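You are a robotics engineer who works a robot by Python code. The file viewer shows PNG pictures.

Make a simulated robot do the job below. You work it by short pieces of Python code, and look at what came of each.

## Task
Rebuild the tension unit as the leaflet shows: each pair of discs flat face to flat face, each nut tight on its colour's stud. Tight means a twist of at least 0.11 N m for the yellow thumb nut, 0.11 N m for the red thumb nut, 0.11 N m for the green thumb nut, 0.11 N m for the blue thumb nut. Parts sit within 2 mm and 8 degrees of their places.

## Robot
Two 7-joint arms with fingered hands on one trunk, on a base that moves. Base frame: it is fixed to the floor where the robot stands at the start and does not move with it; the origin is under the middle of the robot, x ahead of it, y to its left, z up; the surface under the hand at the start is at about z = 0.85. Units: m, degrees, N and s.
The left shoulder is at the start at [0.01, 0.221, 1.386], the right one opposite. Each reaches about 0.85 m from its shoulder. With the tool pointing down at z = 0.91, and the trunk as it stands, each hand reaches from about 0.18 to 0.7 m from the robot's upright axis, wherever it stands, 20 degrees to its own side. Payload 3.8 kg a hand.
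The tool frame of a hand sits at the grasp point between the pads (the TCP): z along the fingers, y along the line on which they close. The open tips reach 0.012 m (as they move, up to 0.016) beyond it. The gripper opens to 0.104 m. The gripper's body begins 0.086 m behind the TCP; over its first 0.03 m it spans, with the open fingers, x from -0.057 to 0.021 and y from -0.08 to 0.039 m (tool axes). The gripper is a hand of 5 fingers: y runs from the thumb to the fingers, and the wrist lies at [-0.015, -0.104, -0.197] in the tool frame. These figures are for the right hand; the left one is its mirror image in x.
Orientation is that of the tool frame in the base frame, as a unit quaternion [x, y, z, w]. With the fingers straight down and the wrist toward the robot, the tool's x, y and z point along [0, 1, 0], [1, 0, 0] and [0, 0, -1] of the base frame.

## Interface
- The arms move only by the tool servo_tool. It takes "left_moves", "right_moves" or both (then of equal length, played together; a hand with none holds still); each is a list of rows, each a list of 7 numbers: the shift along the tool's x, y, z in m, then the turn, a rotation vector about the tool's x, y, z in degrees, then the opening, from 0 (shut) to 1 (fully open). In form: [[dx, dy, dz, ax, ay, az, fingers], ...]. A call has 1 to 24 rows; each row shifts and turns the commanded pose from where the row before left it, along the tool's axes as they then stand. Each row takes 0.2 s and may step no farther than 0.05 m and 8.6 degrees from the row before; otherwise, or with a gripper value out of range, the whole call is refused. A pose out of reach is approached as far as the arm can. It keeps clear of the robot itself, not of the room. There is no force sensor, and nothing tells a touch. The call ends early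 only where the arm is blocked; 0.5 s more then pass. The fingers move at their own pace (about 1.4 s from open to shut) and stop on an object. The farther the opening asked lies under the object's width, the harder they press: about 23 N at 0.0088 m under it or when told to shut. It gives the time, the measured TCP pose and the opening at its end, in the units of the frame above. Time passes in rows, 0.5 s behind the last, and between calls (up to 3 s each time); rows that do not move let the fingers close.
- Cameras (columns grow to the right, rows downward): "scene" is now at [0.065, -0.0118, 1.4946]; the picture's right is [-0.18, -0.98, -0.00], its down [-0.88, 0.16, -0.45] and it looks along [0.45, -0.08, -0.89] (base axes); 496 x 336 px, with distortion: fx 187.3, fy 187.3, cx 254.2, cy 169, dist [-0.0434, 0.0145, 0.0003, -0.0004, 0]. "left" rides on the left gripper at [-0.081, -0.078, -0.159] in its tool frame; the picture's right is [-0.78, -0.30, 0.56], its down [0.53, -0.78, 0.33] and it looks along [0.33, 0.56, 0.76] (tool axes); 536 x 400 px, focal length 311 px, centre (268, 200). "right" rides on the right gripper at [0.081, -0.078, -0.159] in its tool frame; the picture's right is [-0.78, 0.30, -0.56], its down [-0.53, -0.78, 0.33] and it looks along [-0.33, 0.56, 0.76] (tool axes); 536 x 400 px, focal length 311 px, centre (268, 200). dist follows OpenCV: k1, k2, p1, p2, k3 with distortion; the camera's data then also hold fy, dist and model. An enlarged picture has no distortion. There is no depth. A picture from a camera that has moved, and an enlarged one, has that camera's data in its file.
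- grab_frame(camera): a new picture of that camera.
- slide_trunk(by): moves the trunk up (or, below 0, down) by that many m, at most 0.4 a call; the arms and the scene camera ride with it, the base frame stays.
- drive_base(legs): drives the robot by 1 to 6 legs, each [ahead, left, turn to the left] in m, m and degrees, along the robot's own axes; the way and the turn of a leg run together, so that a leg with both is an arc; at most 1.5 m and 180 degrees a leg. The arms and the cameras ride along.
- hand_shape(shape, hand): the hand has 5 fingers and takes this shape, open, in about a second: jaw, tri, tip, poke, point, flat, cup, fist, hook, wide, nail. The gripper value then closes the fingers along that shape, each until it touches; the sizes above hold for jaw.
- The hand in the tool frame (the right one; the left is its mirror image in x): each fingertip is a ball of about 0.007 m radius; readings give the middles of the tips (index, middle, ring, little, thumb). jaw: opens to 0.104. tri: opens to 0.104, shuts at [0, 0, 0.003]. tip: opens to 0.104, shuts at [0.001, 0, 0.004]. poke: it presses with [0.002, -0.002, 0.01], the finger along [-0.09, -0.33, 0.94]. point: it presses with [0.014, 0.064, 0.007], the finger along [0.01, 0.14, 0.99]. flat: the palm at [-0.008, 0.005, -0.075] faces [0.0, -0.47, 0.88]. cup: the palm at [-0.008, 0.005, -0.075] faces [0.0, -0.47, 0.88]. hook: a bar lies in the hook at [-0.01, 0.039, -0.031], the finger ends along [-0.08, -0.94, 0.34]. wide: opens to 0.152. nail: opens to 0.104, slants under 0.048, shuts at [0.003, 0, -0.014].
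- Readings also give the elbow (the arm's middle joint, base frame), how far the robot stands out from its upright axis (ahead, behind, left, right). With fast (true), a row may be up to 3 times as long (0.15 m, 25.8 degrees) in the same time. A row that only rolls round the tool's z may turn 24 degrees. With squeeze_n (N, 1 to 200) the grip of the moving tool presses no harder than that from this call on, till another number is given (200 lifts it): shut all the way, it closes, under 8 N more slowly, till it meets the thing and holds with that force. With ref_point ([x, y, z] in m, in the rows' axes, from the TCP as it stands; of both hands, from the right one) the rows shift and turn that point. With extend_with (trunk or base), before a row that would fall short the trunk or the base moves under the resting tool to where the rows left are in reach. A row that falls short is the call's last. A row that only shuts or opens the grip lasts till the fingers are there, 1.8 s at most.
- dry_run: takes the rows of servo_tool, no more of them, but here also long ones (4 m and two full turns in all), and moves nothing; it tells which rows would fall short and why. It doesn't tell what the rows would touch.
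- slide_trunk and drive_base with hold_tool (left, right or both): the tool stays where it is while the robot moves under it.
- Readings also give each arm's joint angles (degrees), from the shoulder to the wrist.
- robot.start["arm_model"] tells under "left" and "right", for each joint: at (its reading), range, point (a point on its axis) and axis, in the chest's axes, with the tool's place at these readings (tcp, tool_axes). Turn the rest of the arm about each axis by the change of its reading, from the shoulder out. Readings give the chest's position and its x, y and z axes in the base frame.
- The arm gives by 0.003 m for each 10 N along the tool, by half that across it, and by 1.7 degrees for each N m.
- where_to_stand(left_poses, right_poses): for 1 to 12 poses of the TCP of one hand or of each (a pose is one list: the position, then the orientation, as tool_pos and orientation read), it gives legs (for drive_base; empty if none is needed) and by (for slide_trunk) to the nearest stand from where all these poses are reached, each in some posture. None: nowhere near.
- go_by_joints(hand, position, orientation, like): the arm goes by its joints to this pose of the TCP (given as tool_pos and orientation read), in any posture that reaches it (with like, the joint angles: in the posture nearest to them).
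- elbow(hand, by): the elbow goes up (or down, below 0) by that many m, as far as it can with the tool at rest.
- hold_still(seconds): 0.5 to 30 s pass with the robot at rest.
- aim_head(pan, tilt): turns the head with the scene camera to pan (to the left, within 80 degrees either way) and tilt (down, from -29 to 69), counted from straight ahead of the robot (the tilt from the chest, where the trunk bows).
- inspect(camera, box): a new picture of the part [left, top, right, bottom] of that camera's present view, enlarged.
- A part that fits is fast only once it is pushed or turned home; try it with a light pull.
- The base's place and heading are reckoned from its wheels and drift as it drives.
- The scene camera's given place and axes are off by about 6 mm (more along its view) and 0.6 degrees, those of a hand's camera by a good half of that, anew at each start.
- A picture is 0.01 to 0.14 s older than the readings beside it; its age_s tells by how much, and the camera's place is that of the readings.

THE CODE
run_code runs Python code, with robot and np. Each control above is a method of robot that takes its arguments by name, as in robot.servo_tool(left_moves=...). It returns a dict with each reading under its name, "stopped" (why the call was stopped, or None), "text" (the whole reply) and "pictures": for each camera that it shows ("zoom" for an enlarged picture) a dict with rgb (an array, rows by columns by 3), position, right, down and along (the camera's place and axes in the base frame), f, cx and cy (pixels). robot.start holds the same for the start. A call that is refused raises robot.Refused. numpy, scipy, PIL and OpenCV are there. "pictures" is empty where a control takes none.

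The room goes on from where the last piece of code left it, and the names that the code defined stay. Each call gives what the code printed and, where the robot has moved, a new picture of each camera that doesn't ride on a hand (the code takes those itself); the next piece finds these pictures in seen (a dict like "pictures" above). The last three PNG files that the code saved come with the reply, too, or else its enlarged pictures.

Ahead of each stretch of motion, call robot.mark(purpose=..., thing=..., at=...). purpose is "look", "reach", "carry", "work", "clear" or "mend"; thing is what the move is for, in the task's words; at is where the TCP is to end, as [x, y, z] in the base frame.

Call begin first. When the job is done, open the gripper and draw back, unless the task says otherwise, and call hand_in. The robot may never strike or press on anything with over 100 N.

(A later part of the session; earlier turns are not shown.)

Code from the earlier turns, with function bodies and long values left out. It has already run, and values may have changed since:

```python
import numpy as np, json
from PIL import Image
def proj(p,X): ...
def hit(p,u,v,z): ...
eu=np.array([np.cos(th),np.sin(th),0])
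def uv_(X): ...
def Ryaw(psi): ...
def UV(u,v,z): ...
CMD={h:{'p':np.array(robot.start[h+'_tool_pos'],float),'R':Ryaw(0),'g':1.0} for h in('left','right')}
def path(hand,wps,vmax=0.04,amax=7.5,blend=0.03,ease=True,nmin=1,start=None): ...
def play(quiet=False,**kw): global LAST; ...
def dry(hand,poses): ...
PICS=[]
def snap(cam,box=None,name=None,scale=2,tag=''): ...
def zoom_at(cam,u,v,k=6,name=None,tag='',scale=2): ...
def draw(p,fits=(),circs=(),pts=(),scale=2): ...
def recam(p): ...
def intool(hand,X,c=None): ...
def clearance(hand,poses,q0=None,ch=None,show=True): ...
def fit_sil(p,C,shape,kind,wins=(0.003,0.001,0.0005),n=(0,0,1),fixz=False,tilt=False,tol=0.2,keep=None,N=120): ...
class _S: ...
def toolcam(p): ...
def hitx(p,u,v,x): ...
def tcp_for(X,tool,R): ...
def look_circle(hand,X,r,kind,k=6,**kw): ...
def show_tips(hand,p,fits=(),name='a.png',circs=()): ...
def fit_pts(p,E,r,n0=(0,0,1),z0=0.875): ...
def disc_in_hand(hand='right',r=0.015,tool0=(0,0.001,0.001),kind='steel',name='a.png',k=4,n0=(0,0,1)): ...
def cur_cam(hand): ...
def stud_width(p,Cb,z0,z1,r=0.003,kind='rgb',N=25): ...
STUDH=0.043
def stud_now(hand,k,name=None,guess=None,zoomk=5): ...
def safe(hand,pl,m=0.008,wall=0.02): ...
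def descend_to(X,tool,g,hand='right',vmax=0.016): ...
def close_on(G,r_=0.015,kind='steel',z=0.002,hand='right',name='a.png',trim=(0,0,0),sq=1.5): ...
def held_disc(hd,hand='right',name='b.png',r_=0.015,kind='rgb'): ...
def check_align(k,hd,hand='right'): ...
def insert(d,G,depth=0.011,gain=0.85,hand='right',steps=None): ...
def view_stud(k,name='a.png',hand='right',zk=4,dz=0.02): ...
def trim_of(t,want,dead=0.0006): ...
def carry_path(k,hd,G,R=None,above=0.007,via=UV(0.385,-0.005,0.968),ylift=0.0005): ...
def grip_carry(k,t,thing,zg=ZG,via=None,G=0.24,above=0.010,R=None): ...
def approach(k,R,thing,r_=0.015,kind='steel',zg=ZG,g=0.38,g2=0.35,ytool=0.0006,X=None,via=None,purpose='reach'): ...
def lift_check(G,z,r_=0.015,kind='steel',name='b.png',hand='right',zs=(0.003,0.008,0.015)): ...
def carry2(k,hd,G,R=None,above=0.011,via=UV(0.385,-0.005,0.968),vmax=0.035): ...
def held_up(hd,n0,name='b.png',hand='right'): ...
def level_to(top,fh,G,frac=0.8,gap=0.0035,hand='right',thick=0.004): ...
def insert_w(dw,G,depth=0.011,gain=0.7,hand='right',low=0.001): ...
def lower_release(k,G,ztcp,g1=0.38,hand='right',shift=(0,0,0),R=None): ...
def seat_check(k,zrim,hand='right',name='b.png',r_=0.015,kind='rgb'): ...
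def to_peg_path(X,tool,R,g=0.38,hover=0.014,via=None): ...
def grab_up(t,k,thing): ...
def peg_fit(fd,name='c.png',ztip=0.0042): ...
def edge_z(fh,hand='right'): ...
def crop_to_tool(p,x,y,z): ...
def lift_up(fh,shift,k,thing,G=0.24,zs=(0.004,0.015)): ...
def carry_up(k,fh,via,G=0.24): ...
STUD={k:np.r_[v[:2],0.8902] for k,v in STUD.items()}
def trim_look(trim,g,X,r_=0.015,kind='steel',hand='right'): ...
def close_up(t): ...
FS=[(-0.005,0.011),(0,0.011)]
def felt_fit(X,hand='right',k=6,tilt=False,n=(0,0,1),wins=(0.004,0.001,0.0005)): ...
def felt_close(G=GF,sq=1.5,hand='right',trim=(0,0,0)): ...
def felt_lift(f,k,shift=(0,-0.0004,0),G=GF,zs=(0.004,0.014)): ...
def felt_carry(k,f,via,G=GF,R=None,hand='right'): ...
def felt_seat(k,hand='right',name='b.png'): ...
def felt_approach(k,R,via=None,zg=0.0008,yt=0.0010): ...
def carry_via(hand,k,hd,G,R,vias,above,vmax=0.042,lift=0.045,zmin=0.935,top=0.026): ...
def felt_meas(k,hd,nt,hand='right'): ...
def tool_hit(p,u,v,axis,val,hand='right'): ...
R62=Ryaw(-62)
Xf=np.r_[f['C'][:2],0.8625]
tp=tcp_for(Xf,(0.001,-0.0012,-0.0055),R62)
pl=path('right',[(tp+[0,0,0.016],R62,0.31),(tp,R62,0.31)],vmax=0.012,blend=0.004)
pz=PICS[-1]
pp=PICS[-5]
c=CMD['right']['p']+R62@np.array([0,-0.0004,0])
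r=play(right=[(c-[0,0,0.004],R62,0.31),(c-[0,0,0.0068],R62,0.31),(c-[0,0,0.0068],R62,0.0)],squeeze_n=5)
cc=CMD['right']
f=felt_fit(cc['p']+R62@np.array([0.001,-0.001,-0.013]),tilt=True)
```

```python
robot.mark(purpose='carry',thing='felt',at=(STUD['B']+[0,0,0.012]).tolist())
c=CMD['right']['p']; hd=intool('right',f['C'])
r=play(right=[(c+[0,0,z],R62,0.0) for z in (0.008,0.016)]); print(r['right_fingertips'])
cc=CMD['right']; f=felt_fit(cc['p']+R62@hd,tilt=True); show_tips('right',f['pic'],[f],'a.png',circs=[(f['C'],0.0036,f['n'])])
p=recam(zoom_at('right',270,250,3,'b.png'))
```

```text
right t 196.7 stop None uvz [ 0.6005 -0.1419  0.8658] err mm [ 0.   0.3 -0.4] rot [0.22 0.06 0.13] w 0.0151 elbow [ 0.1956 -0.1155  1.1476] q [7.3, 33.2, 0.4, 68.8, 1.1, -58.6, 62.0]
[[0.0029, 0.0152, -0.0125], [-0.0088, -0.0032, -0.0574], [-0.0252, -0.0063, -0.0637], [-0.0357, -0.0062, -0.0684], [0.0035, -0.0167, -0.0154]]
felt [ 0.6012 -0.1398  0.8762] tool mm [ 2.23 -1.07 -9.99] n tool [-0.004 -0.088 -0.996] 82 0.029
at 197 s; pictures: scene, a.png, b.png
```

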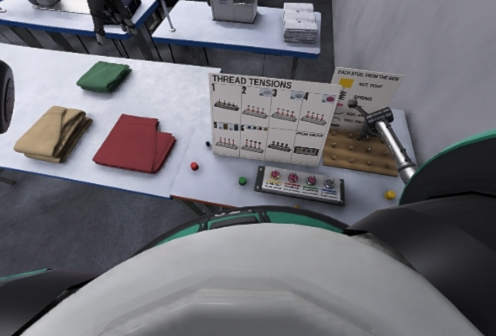

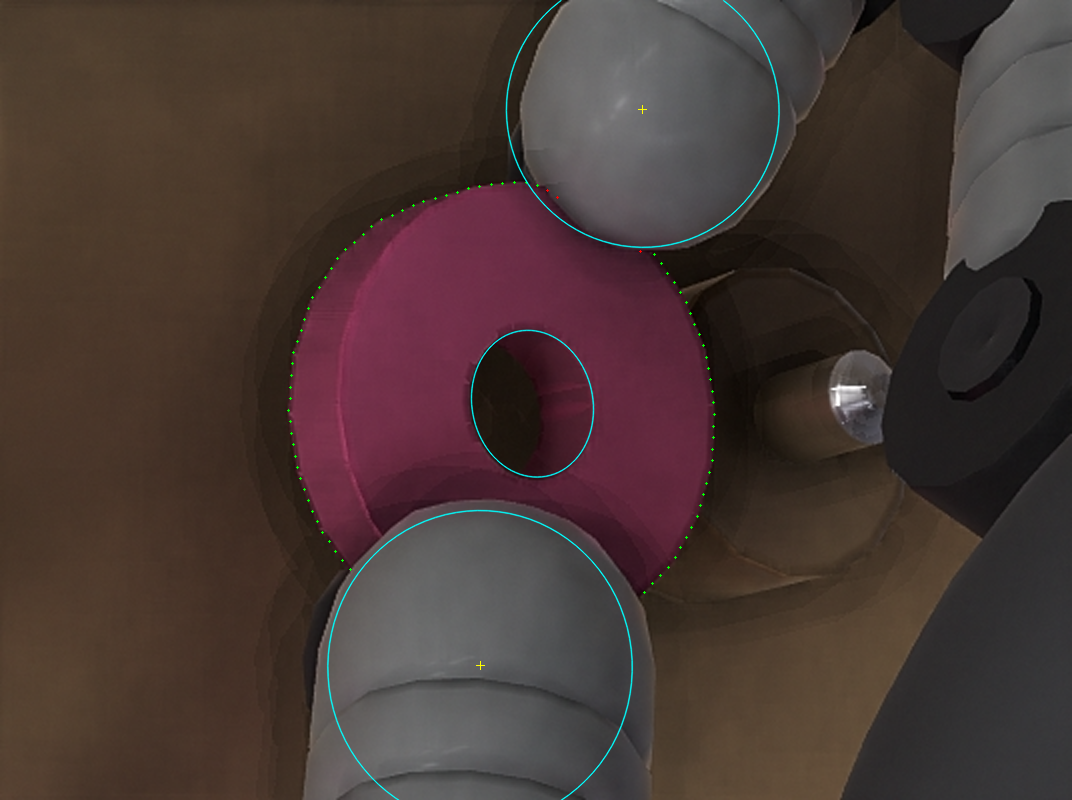

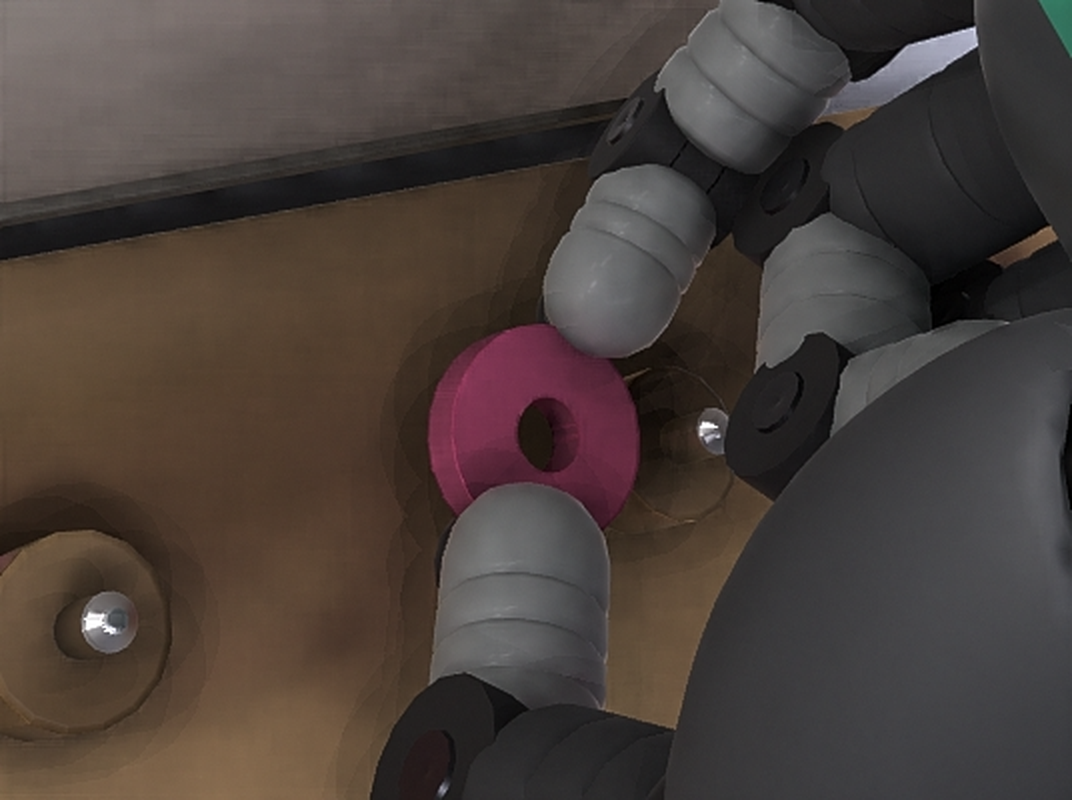

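```python
hd=intool('right',f['C']); nt=CMD['right']['R'].T@f['n']; R40=Ryaw(-40)
c=CMD['right']['p']; tp=tcp_for(STUD['B']+[0,0,STUDH+0.0115],hd,R40)
w=[(c+[0,0,0.035]-0.008*np.r_[eu[:2],0],R62,0.0),(UV(0.50,-0.10,0.95),Ryaw(-52),0.0),(tp+[0,0,0.026],R40,0.0),(tp+[0,0,0.002],R40,0.0)]
pl=path('right',w,vmax=0.035,blend=0.02)+[(tp,R40,0.0)]; safe('right',pl); r=play(right=pl); print(r['right_fingertips'])
dw,fs,f=felt_meas('B',hd,nt)
```

```text
right clear {'wall': (0.138, 7, 38), 'L1': (0.022, 2, 26), 'L2': (0.025, 0, 4), 'ik': 0} q end [-44.  30.   0. 134. -13. -69.  68.]
right t 199.8 stop None uvz [0.3459 0.0042 0.9365] err mm [-1.1 -0.3  1.8] rot [ 0.04 -0.36 -0.1 ] w 0.0151 elbow [-0.0105 -0.1794  1.186 ] q [-44.7, 30.4, 0.4, 134.1, -12.6, -68.9, 68.3]
[[0.0036, 0.0145, -0.013], [-0.0088, -0.0032, -0.0574], [-0.0252, -0.0063, -0.0637], [-0.0357, -0.0062, -0.0684], [0.0035, -0.0167, -0.0154]]
stud B [0.3478 0.0063 0.8879] ni 82 rms 0.051 vs map [ 1.1 -0.7 -2.3]
felt [0.3468 0.0069 0.944 ] tool mm [ 2.17 -0.95 -9.25] n tool [ 0.007 -0.083 -0.997] 82 0.038
stud top - hole (world mm) [ 0.4723 -0.6884 -9.0631]
at 200 s; pictures: scene, a.png, b.png
```

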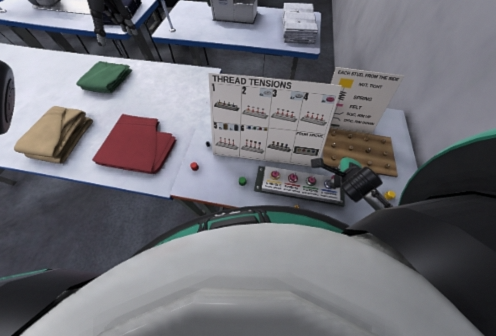

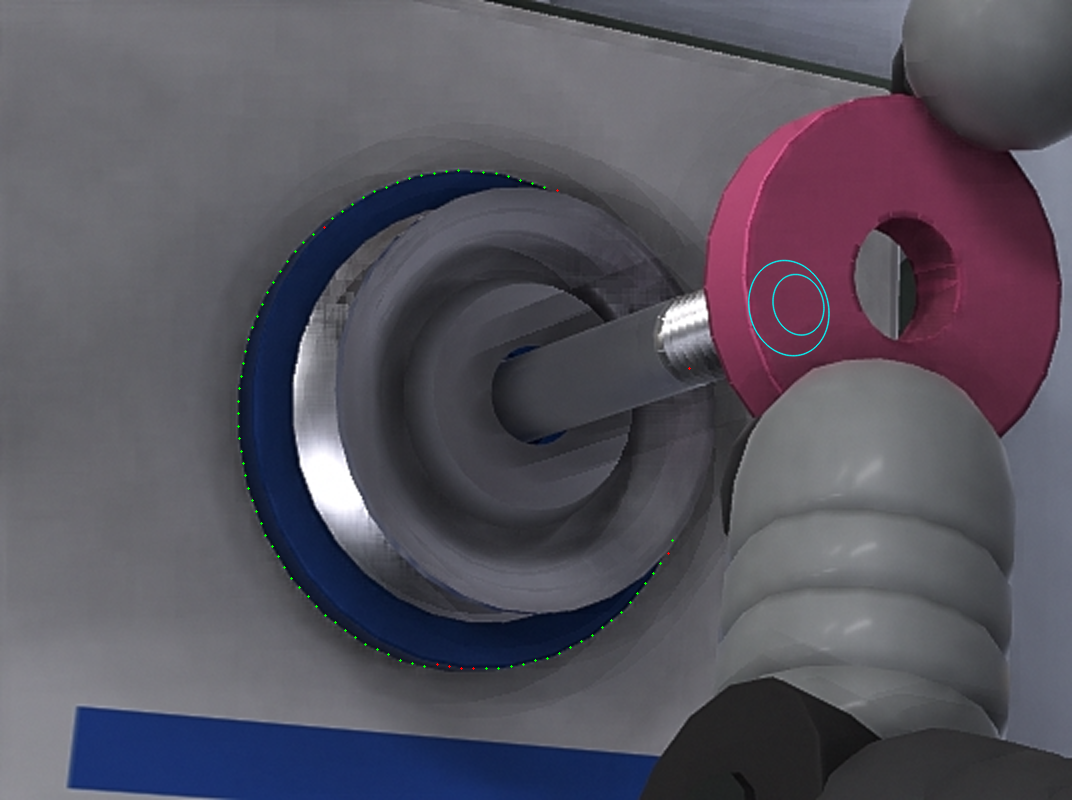

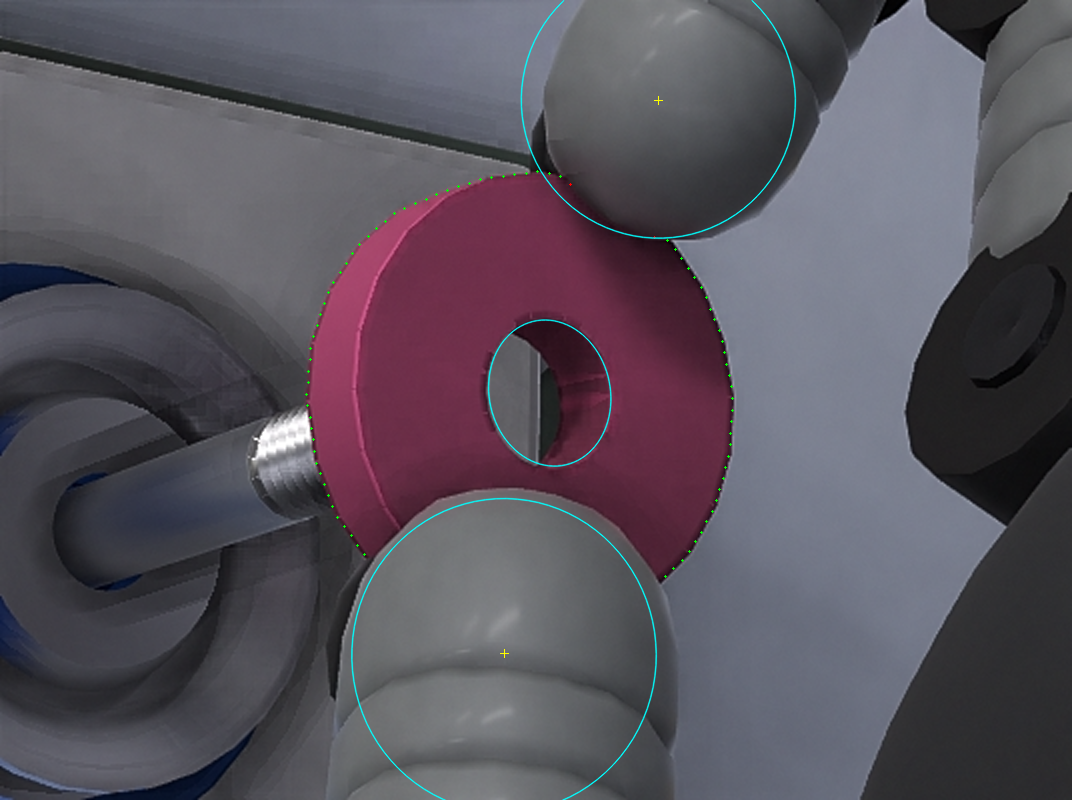

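```python
insert_w(dw,0.0,gain=0.5); view_stud('B',dz=0.025)
```

```text
right t 201.3 stop None uvz [0.3463 0.004  0.9174] err mm [-1.  -0.3  1.8] rot [ 0.05 -0.1  -0.2 ] w 0.0151 elbow [-0.0117 -0.1746  1.1814] q [-44.0, 29.5, -0.8, 130.5, -14.2, -66.0, 69.1]
at 201 s; pictures: scene, a.png
```

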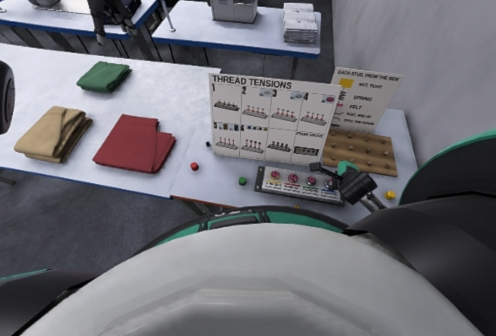

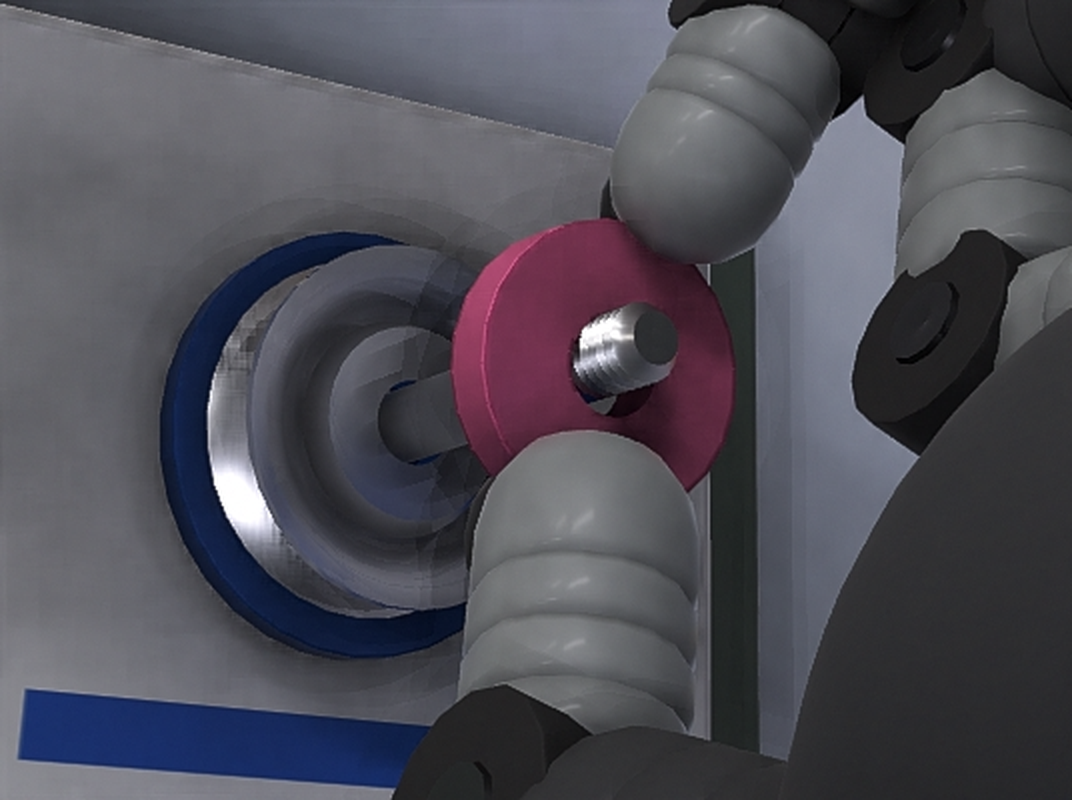

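```python
c=CMD['right']['p']+R40@np.array([0,0.0004,0]); e=np.r_[c[:2],STUD['B'][2]+0.016]
r=play(right=[((c+e)/2,R40,0.0),(e,R40,0.0),(e,R40,0.33)]); felt_seat('B')
p=snap('scene',[252,160,342,220],'a.png')
```

```text
right t 203.2 stop None uvz [0.3463 0.0029 0.9077] err mm [-1.4 -1.3  1.5] rot [ 0.1  -0.21 -0.2 ] w 0.0348 elbow [-0.0104 -0.1705  1.1779] q [-43.4, 29.0, -1.5, 128.5, -15.0, -64.7, 69.5]
base [0.348  0.0075 0.8893] 63 felt rel mm [ 0.5  -0.36 12.92] n [-0.    -0.014  1.   ] 109
at 203 s; pictures: scene, b.png, a.png
```

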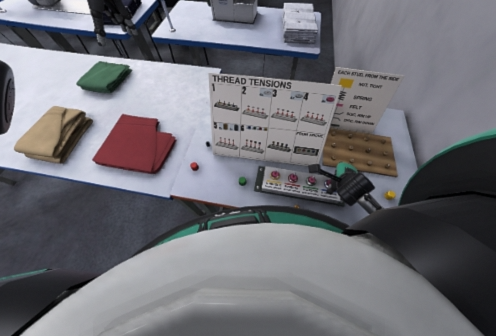

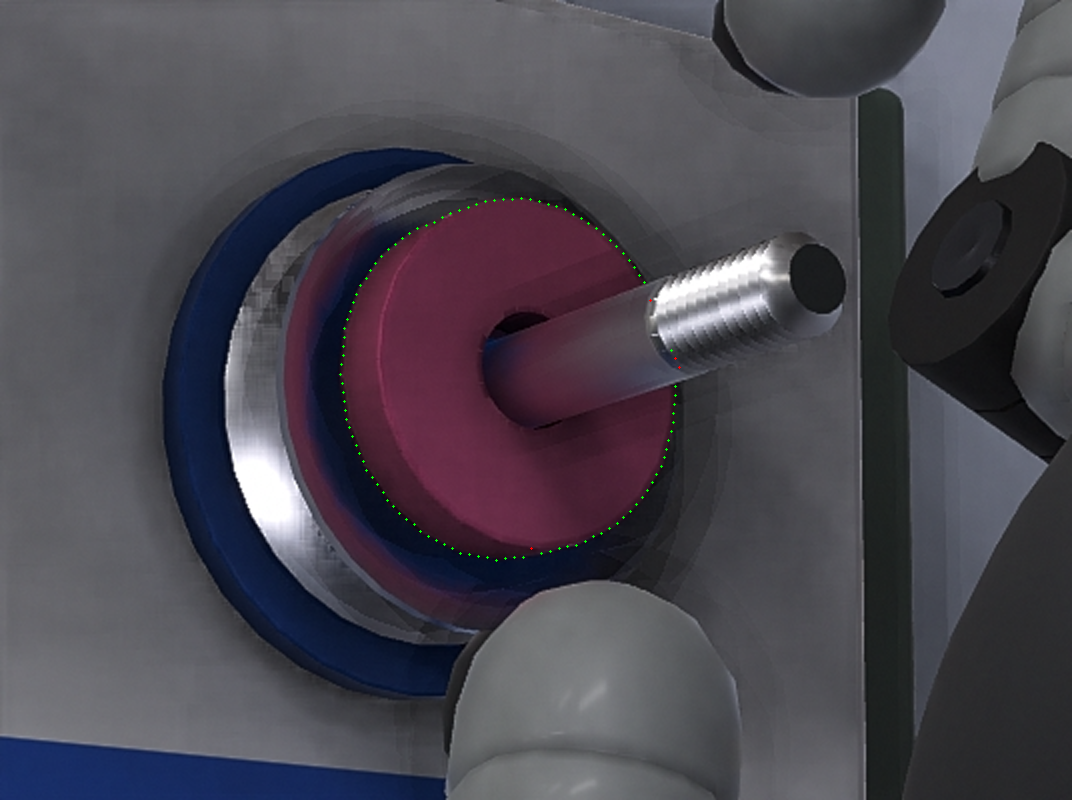

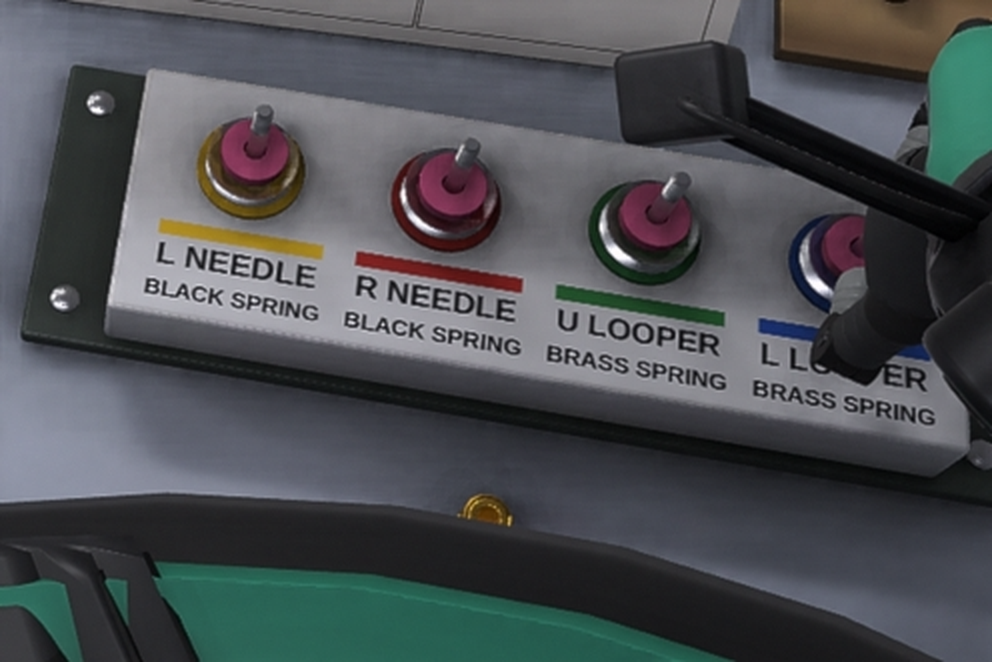

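```python
print(proj(cur_cam('right'),UV(0.26,0.11,0.86)), uv_(np.array(cur_cam('right')['position'])))
p=recam(snap('right',None,'a.png'))
pl_=recam(snap('left',None,'b.png'))
ps=snap('scene',None,'c.png')
import json
for h in('right',):
    m=robot.start['arm_model'][h]; print(json.dumps(m))
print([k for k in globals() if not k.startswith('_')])
```

```text
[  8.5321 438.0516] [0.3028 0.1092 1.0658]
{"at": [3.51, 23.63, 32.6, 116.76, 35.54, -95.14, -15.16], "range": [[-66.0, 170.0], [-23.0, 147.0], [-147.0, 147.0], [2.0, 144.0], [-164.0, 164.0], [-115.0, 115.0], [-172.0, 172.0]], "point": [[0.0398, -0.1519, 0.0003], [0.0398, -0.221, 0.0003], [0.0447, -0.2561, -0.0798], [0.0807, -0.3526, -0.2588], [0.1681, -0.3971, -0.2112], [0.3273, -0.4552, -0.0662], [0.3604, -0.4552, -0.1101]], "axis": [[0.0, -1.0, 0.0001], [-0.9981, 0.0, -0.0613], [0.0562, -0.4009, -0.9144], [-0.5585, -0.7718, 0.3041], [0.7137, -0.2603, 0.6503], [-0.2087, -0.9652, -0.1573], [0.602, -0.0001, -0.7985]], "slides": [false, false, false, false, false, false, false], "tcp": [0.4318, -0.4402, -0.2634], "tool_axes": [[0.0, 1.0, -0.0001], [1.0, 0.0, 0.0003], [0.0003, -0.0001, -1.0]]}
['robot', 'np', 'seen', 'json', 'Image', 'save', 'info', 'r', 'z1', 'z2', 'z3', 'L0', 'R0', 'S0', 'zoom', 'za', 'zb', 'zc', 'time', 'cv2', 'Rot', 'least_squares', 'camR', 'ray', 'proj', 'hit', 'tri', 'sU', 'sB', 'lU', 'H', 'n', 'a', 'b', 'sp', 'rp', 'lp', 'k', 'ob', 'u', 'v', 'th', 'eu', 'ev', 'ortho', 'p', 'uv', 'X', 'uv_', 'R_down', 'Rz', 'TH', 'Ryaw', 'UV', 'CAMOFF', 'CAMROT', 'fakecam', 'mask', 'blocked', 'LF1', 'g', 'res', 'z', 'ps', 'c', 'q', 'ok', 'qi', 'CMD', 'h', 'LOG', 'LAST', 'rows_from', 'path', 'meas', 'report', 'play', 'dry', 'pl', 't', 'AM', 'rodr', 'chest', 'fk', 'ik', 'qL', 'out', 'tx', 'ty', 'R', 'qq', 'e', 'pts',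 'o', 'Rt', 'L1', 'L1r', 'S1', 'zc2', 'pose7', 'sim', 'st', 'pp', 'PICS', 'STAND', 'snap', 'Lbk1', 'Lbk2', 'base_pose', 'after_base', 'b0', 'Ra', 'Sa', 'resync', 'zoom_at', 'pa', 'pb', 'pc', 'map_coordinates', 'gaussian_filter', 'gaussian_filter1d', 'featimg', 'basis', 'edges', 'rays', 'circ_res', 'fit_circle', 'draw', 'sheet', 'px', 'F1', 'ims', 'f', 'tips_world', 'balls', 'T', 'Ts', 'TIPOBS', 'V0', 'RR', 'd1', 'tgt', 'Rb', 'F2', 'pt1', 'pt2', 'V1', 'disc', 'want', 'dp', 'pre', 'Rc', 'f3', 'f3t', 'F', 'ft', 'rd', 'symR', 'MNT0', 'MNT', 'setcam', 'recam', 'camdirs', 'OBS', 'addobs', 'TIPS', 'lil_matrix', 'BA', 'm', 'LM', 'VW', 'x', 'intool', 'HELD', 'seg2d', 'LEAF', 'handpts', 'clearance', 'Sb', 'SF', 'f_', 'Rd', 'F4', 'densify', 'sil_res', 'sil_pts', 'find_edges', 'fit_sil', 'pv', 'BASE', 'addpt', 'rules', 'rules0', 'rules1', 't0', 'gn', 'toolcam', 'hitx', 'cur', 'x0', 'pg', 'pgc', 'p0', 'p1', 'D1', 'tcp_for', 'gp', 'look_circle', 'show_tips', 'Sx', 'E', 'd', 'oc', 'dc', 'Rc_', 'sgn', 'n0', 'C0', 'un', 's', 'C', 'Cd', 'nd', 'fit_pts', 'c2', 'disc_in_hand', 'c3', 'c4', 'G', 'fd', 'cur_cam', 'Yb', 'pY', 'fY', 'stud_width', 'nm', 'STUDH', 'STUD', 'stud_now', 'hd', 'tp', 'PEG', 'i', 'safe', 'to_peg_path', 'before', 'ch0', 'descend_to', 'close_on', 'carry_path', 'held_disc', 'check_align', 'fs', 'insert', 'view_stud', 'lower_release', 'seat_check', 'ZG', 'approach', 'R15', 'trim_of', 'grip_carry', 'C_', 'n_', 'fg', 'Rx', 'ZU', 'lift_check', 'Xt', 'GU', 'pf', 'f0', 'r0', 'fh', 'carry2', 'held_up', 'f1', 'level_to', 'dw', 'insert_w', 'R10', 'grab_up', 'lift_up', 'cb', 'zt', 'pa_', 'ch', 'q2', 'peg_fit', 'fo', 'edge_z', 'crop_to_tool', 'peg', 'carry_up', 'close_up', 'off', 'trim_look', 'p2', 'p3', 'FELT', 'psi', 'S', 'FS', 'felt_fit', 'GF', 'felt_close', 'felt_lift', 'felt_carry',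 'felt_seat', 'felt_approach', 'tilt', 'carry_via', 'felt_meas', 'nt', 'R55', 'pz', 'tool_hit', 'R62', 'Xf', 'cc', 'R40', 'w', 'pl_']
at 203 s; pictures: a.png, b.png, c.png
```

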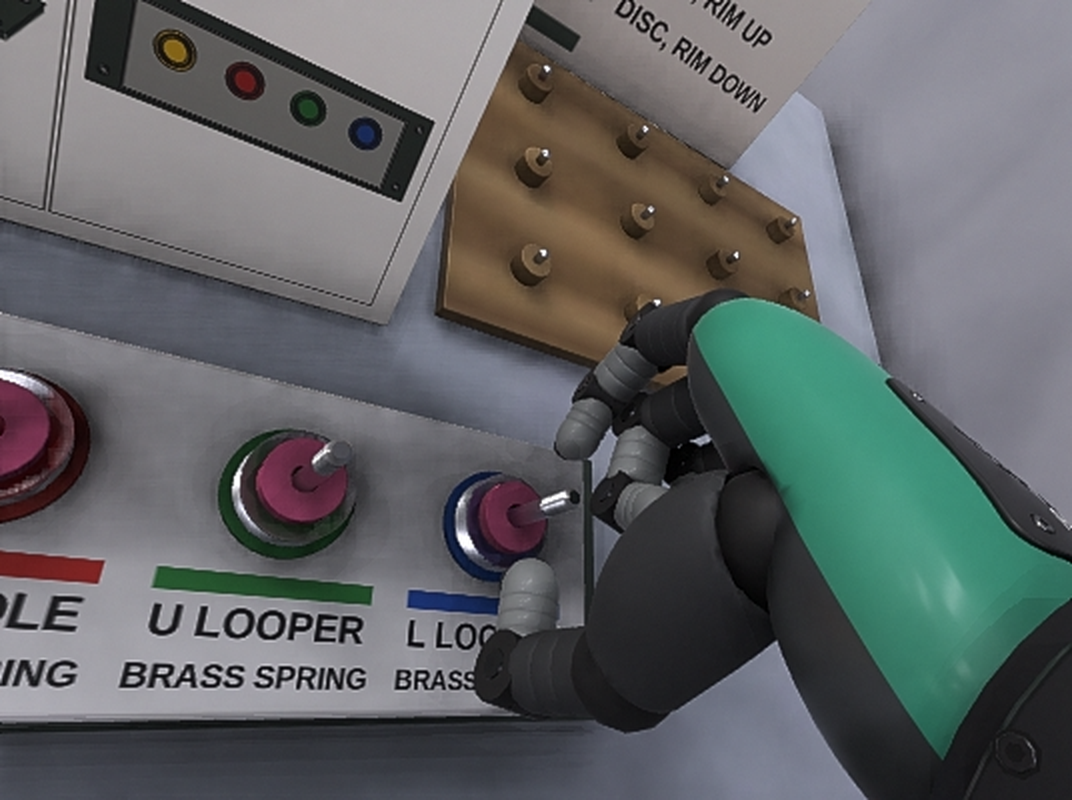

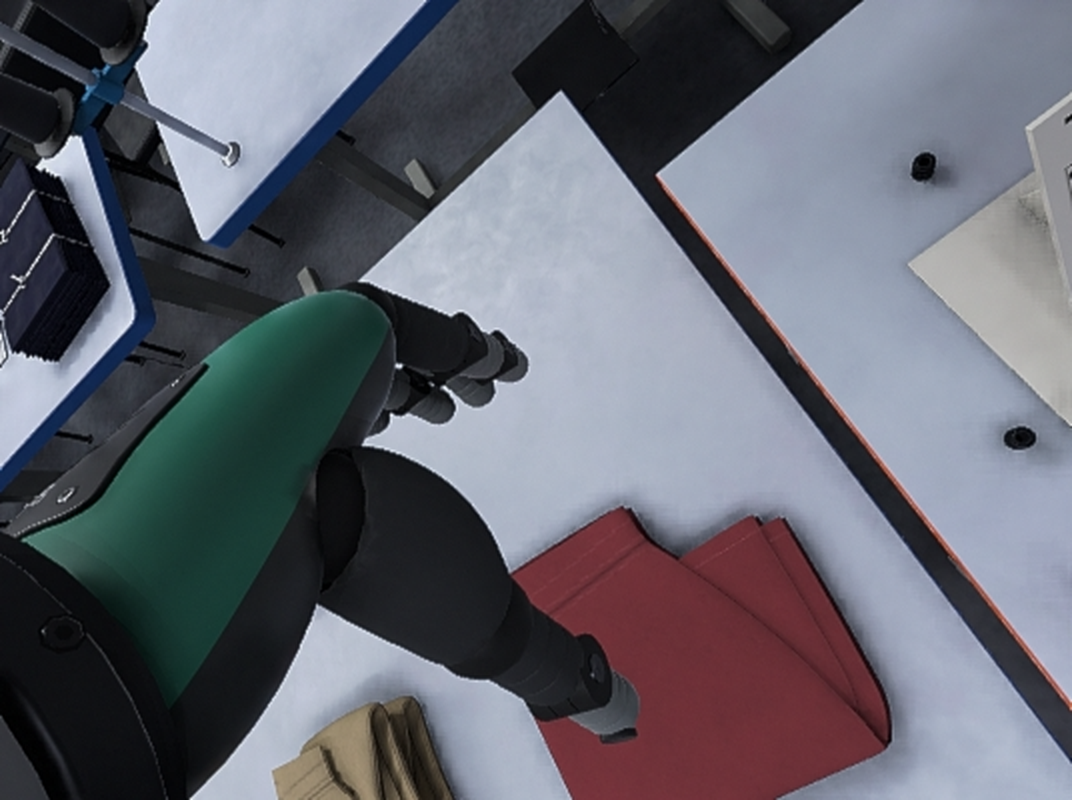

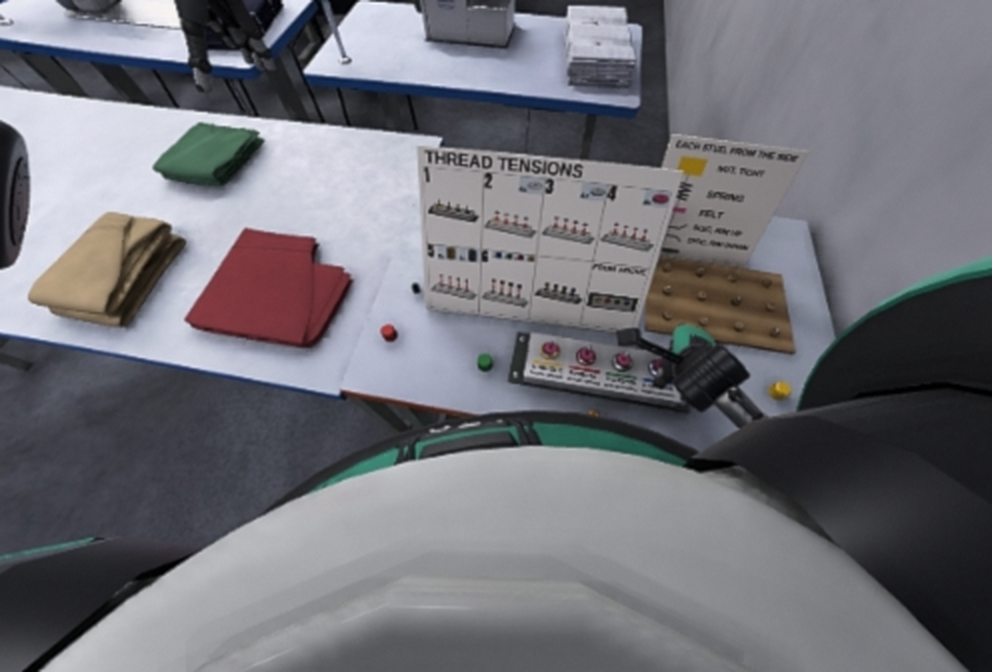

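```python
pk2=recam(zoom_at('left',461.5,83.5,6,'a.png')); pk1=recam(zoom_at('left',510,219,6,'b.png'))
psb=zoom_at('scene',296,195,6,'c.png')
print([(i,p['cam'],round(p['f']),p['stand'],p['tag']) for i,p in enumerate(PICS) if p['cam']!='right'])
```

```text
[(0, 'left', 2486, 0, 'bk1'), (1, 'left', 2486, 0, 'bk2'), (3, 'scene', 187, 1, ''), (19, 'scene', 788, 1, ''), (30, 'scene', 187, 1, ''), (31, 'scene', 1102, 1, ''), (32, 'scene', 1099, 1, ''), (33, 'scene', 1095, 1, ''), (34, 'scene', 1092, 1, ''), (35, 'scene', 1082, 1, ''), (36, 'scene', 1070, 1, ''), (37, 'scene', 1069, 1, ''), (48, 'scene', 187, 1, ''), (49, 'scene', 1091, 1, ''), (90, 'scene', 476, 2, ''), (148, 'scene', 1061, 2, ''), (149, 'scene', 639, 2, ''), (151, 'scene', 1805, 2, ''), (152, 'scene', 1019, 2, ''), (180, 'scene', 2221, 2, ''), (183, 'scene', 980, 2, ''), (196, 'scene', 1019, 2, ''), (198, 'left', 311, 2, ''), (199, 'scene', 187, 2, ''), (200, 'left', 1855, 2, ''), (201, 'left', 1872, 2, ''), (202, 'scene', 1094, 2, '')]
at 203 s; pictures: a.png, b.png, c.png
```

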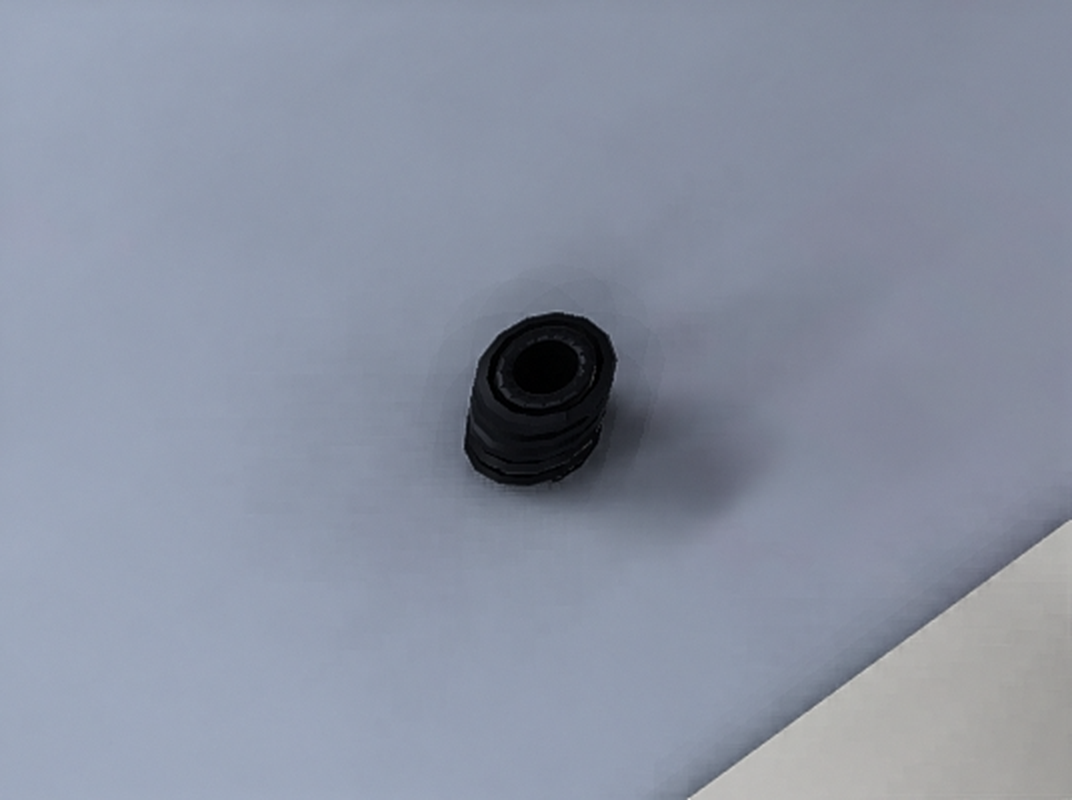

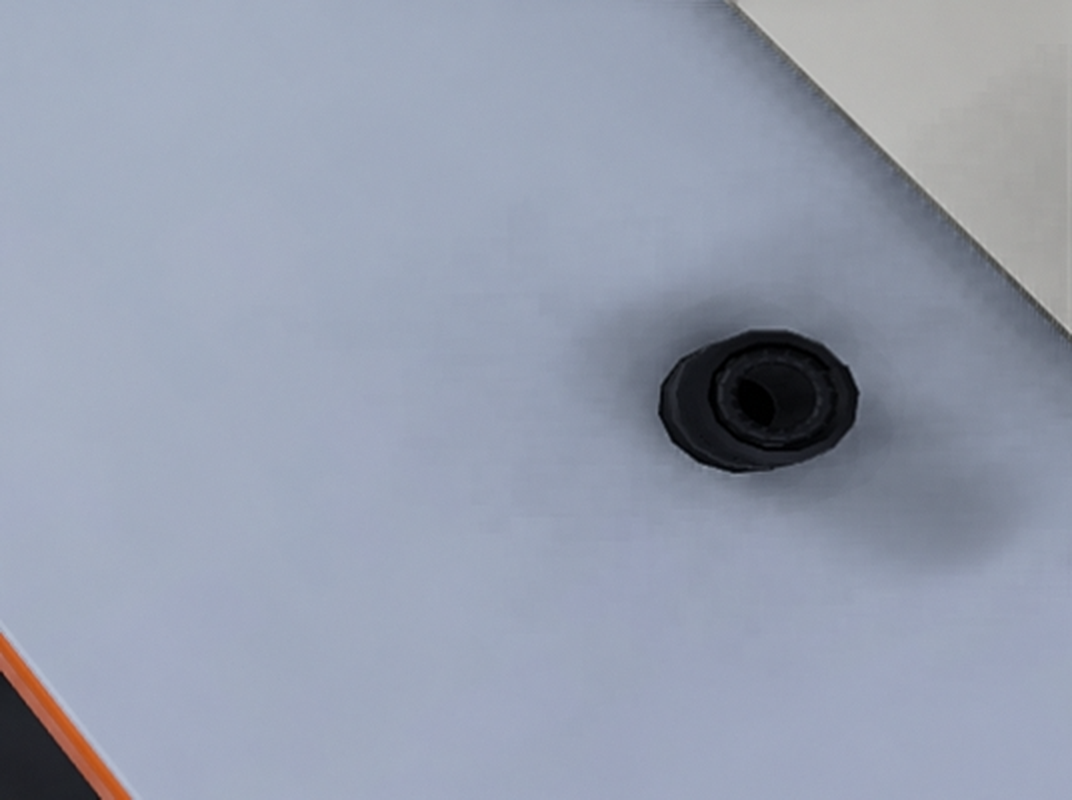

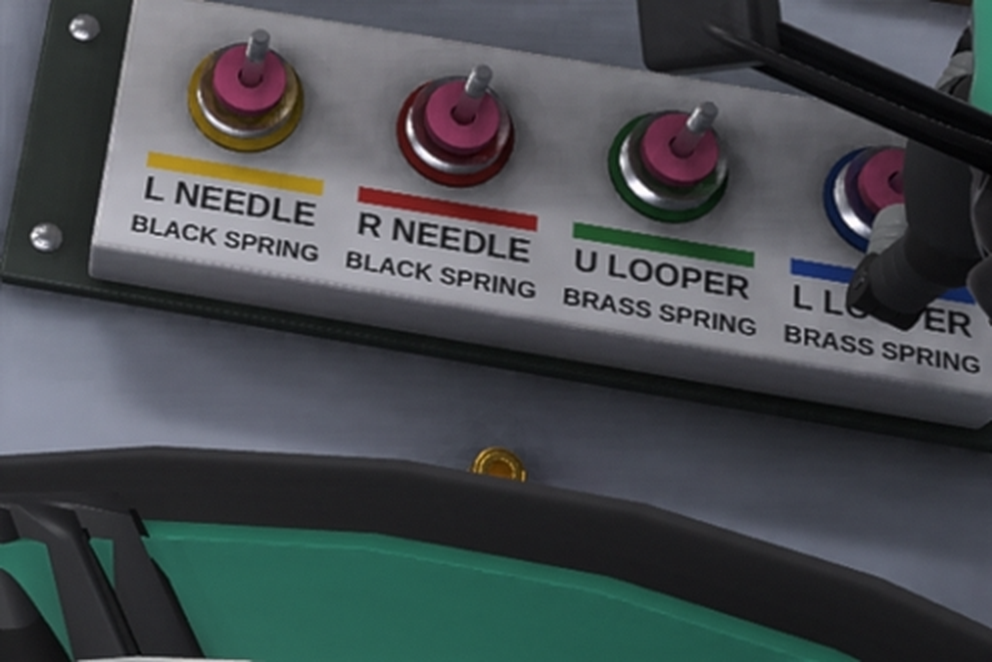

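```python
# scene correction from the felts
cor=[]
for k,(u,v) in zip('YRG',((125,38),(232.5,56),(340,75))):
    fd=fit_sil(psb,hit(psb,u,v,0.903),FS,'pink',fixz=True,wins=(0.002,0.001)); cor.append(STUD[k]+[0,0,0.0128]-fd['C']); print(k,uv_(fd['C']),fd['ni'])
cor=np.mean(cor,0); print('cor',uv_(cor))
print('brass1 top',uv_(hit(psb,248.5,236,0.870)+cor))
print('box top front',uv_(hit(psb,200,141,0.888)+cor),'box foot',uv_(hit(psb,200,161,0.854)+cor),'plate front',uv_(hit(psb,200,172,0.85)+cor))
def spr_shape(r,h): return [(-h,r),(0,r)]
for nm,pk,(u,v) in(('k2',pk2,(273,183)),('k1',pk1,(390,198))):
    best=[]
    for r_ in(0.007,0.0075,0.008,0.0085):
        for h in(0.018,0.02,0.022,0.024):
            f=fit_sil(pk,hit(pk,u,v,0.85+h),spr_shape(r_,h),'dark',fixz=True,wins=(0.002,0.001),tol=0.3); best.append((f['ni'],r_,h,uv_(f['C'])))
    best.sort(key=lambda b:-b[0]); print(nm,best[:3])
pf=PICS[198]
print('L1 top-left corner ray hits z=1.113',uv_(hit(pf,513,64,1.113)),' foot corner',uv_(hit(pf,454,132,0.852)),'table corner',uv_(hit(pf,329,88,0.85)))
```

```text
Y [0.3578 0.2065 0.903 ] 33
R [0.3573 0.142  0.903 ] 55
G [0.3559 0.0784 0.903 ] 39
cor [-0.0103 -0.0053  0.    ]
brass1 top [0.2482 0.1137 0.87  ]
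box top front [0.2946 0.1491 0.888 ] box foot [0.2951 0.1436 0.854 ] plate front [0.2895 0.1425 0.85  ]
k2 [(102, 0.0075, 0.018, array([0.6618, 0.4175, 0.868 ])), (89, 0.0075, 0.02, array([0.6612, 0.4182, 0.87  ])), (87, 0.0075, 0.024, array([0.6598, 0.4196, 0.874 ]))]
k1 [(110, 0.0075, 0.02, array([0.4582, 0.4956, 0.87  ])), (105, 0.0075, 0.022, array([0.4583, 0.4959, 0.872 ])), (84, 0.0075, 0.024, array([0.4585, 0.4963, 0.874 ]))]
L1 top-left corner ray hits z=1.113 [0.5638 0.4709 1.113 ]  foot corner [0.6048 0.472  0.852 ] table corner [0.8134 0.5753 0.85  ]
at 203 s; pictures: none, as the robot has not moved
```

```python
SPR={'b1':UV(0.2495,0.1135,0.8695),'k1':UV(0.4582,0.4956,0.8695),'k2':UV(0.6613,0.418,0.8695),'b2':UV(0.78,-0.225,0.8695)}
c=CMD['right']['p']
for psi in (15,25,35):
    R=Ryaw(psi); X=SPR['b1']
    pl=path('right',[(np.r_[c[:2],0.955],R40,0.33),(X+[0,0,0.085],R,0.4),(X-[0,0,0.004],R,0.26)],vmax=0.042,blend=0.02)
    print(psi,len(pl)); clearance('right',pl); dry('right',pl)
```

```text
15 13
right clear {'wall': (0.076, 9, 38), 'L1': (0.078, 0, 4), 'L2': (0.261, 0, 5), 'ik': 0.0158} q end [-44.  46. -22. 126. -14. -37.  46.]
every row is in reach
right fingertips at the last pose, as now bent (base frame): [[0.296, 0.028, 0.88], [0.272, 0.01, 0.913], [0.273, -0.006, 0.923], [0.276, -0.018, 0.929], [0.248, 0.015, 0.881]]
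25 14
right clear {'wall': (0.063, 10, 38), 'L1': (0.079, 0, 4), 'L2': (0.261, 0, 5), 'ik': 0.009} q end [-41.  52. -24. 125.  -6. -33.  39.]
every row is in reach
right fingertips at the last pose, as now bent (base frame): [[0.294, 0.032, 0.88], [0.273, 0.01, 0.913], [0.277, -0.006, 0.923], [0.282, -0.017, 0.929], [0.249, 0.011, 0.881]]
35 15
right clear {'wall': (0.055, 10, 38), 'L1': (0.079, 0, 4), 'L2': (0.261, 0, 5), 'ik': 0.006} q end [-36.  59. -28. 124.   3. -28.  30.]
every row is in reach
right fingertips at the last pose, as now bent (base frame): [[0.292, 0.035, 0.881], [0.275, 0.01, 0.914], [0.282, -0.005, 0.924], [0.289, -0.015, 0.93], [0.251, 0.007, 0.882]]
at 203 s; pictures: scene
```

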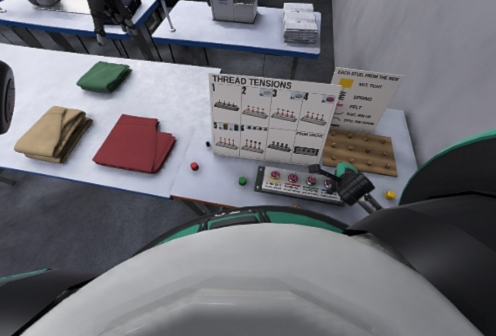

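```python
X=SPR['b1']; R22=Ryaw(22); c=CMD['right']['p']
robot.mark(purpose='reach',thing='brass spring',at=(X-[0,0,0.004]).tolist())
pl=path('right',[(np.r_[c[:2],0.95],R40,0.33),(UV(0.29,0.07,0.948),Ryaw(-2),0.45),(X+[0,0,0.055],R22,0.55)],vmax=0.042,blend=0.015); dry('right',pl)
play(right=pl)
LAST=robot.hand_shape(shape='tri',hand='right'); CMD['right']['g']=1.0
pl=path('right',[(X+[0,0,0.042],R22,0.4),(X+[0,0,0.020],R22,0.25)],vmax=0.008); r=play(right=pl); print(len(pl),r['right_fingertips'])
p=recam(snap('right',None,'a.png'))
q=proj(cur_cam('right'),X-[0,0,0.008]); p=recam(zoom_at('right',*q,6)); 
Image.fromarray(draw(p,[],circs=[(X,0.0075),(X-[0,0,0.0195],0.0075)])).save('b.png')
```

```text
every row is in reach
right fingertips at the last pose, as now bent (base frame): [[0.294, 0.03, 0.94], [0.272, 0.01, 0.973], [0.276, -0.006, 0.983], [0.28, -0.017, 0.989], [0.249, 0.012, 0.941]]
right t 206.2 stop None uvz [0.2498 0.1119 0.9241] err mm [ 0.3 -1.6 -0.4] rot [-0.22 -0.13  0.17] w 0.0567 elbow [ 0.0681 -0.2479  1.2564] q [-48.6, 57.1, -16.0, 137.5, -5.7, -40.2, 42.8]
right t 209.1 stop None uvz [0.2489 0.1126 0.8895] err mm [-0.6 -0.9  0. ] rot [-0.22 -0.13 -0.08] w 0.029 elbow [ 0.0592 -0.2365  1.2347] q [-44.7, 52.8, -20.4, 130.7, -7.6, -36.7, 41.0]
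6 [[0.009, 0.0201, 0.0033], [-0.0089, 0.022, 0.0036], [-0.0256, -0.0069, -0.0547], [-0.0357, -0.0079, -0.0624], [0.0005, -0.0227, 0.0029]]
at 209 s; pictures: scene, a.png, b.png
```

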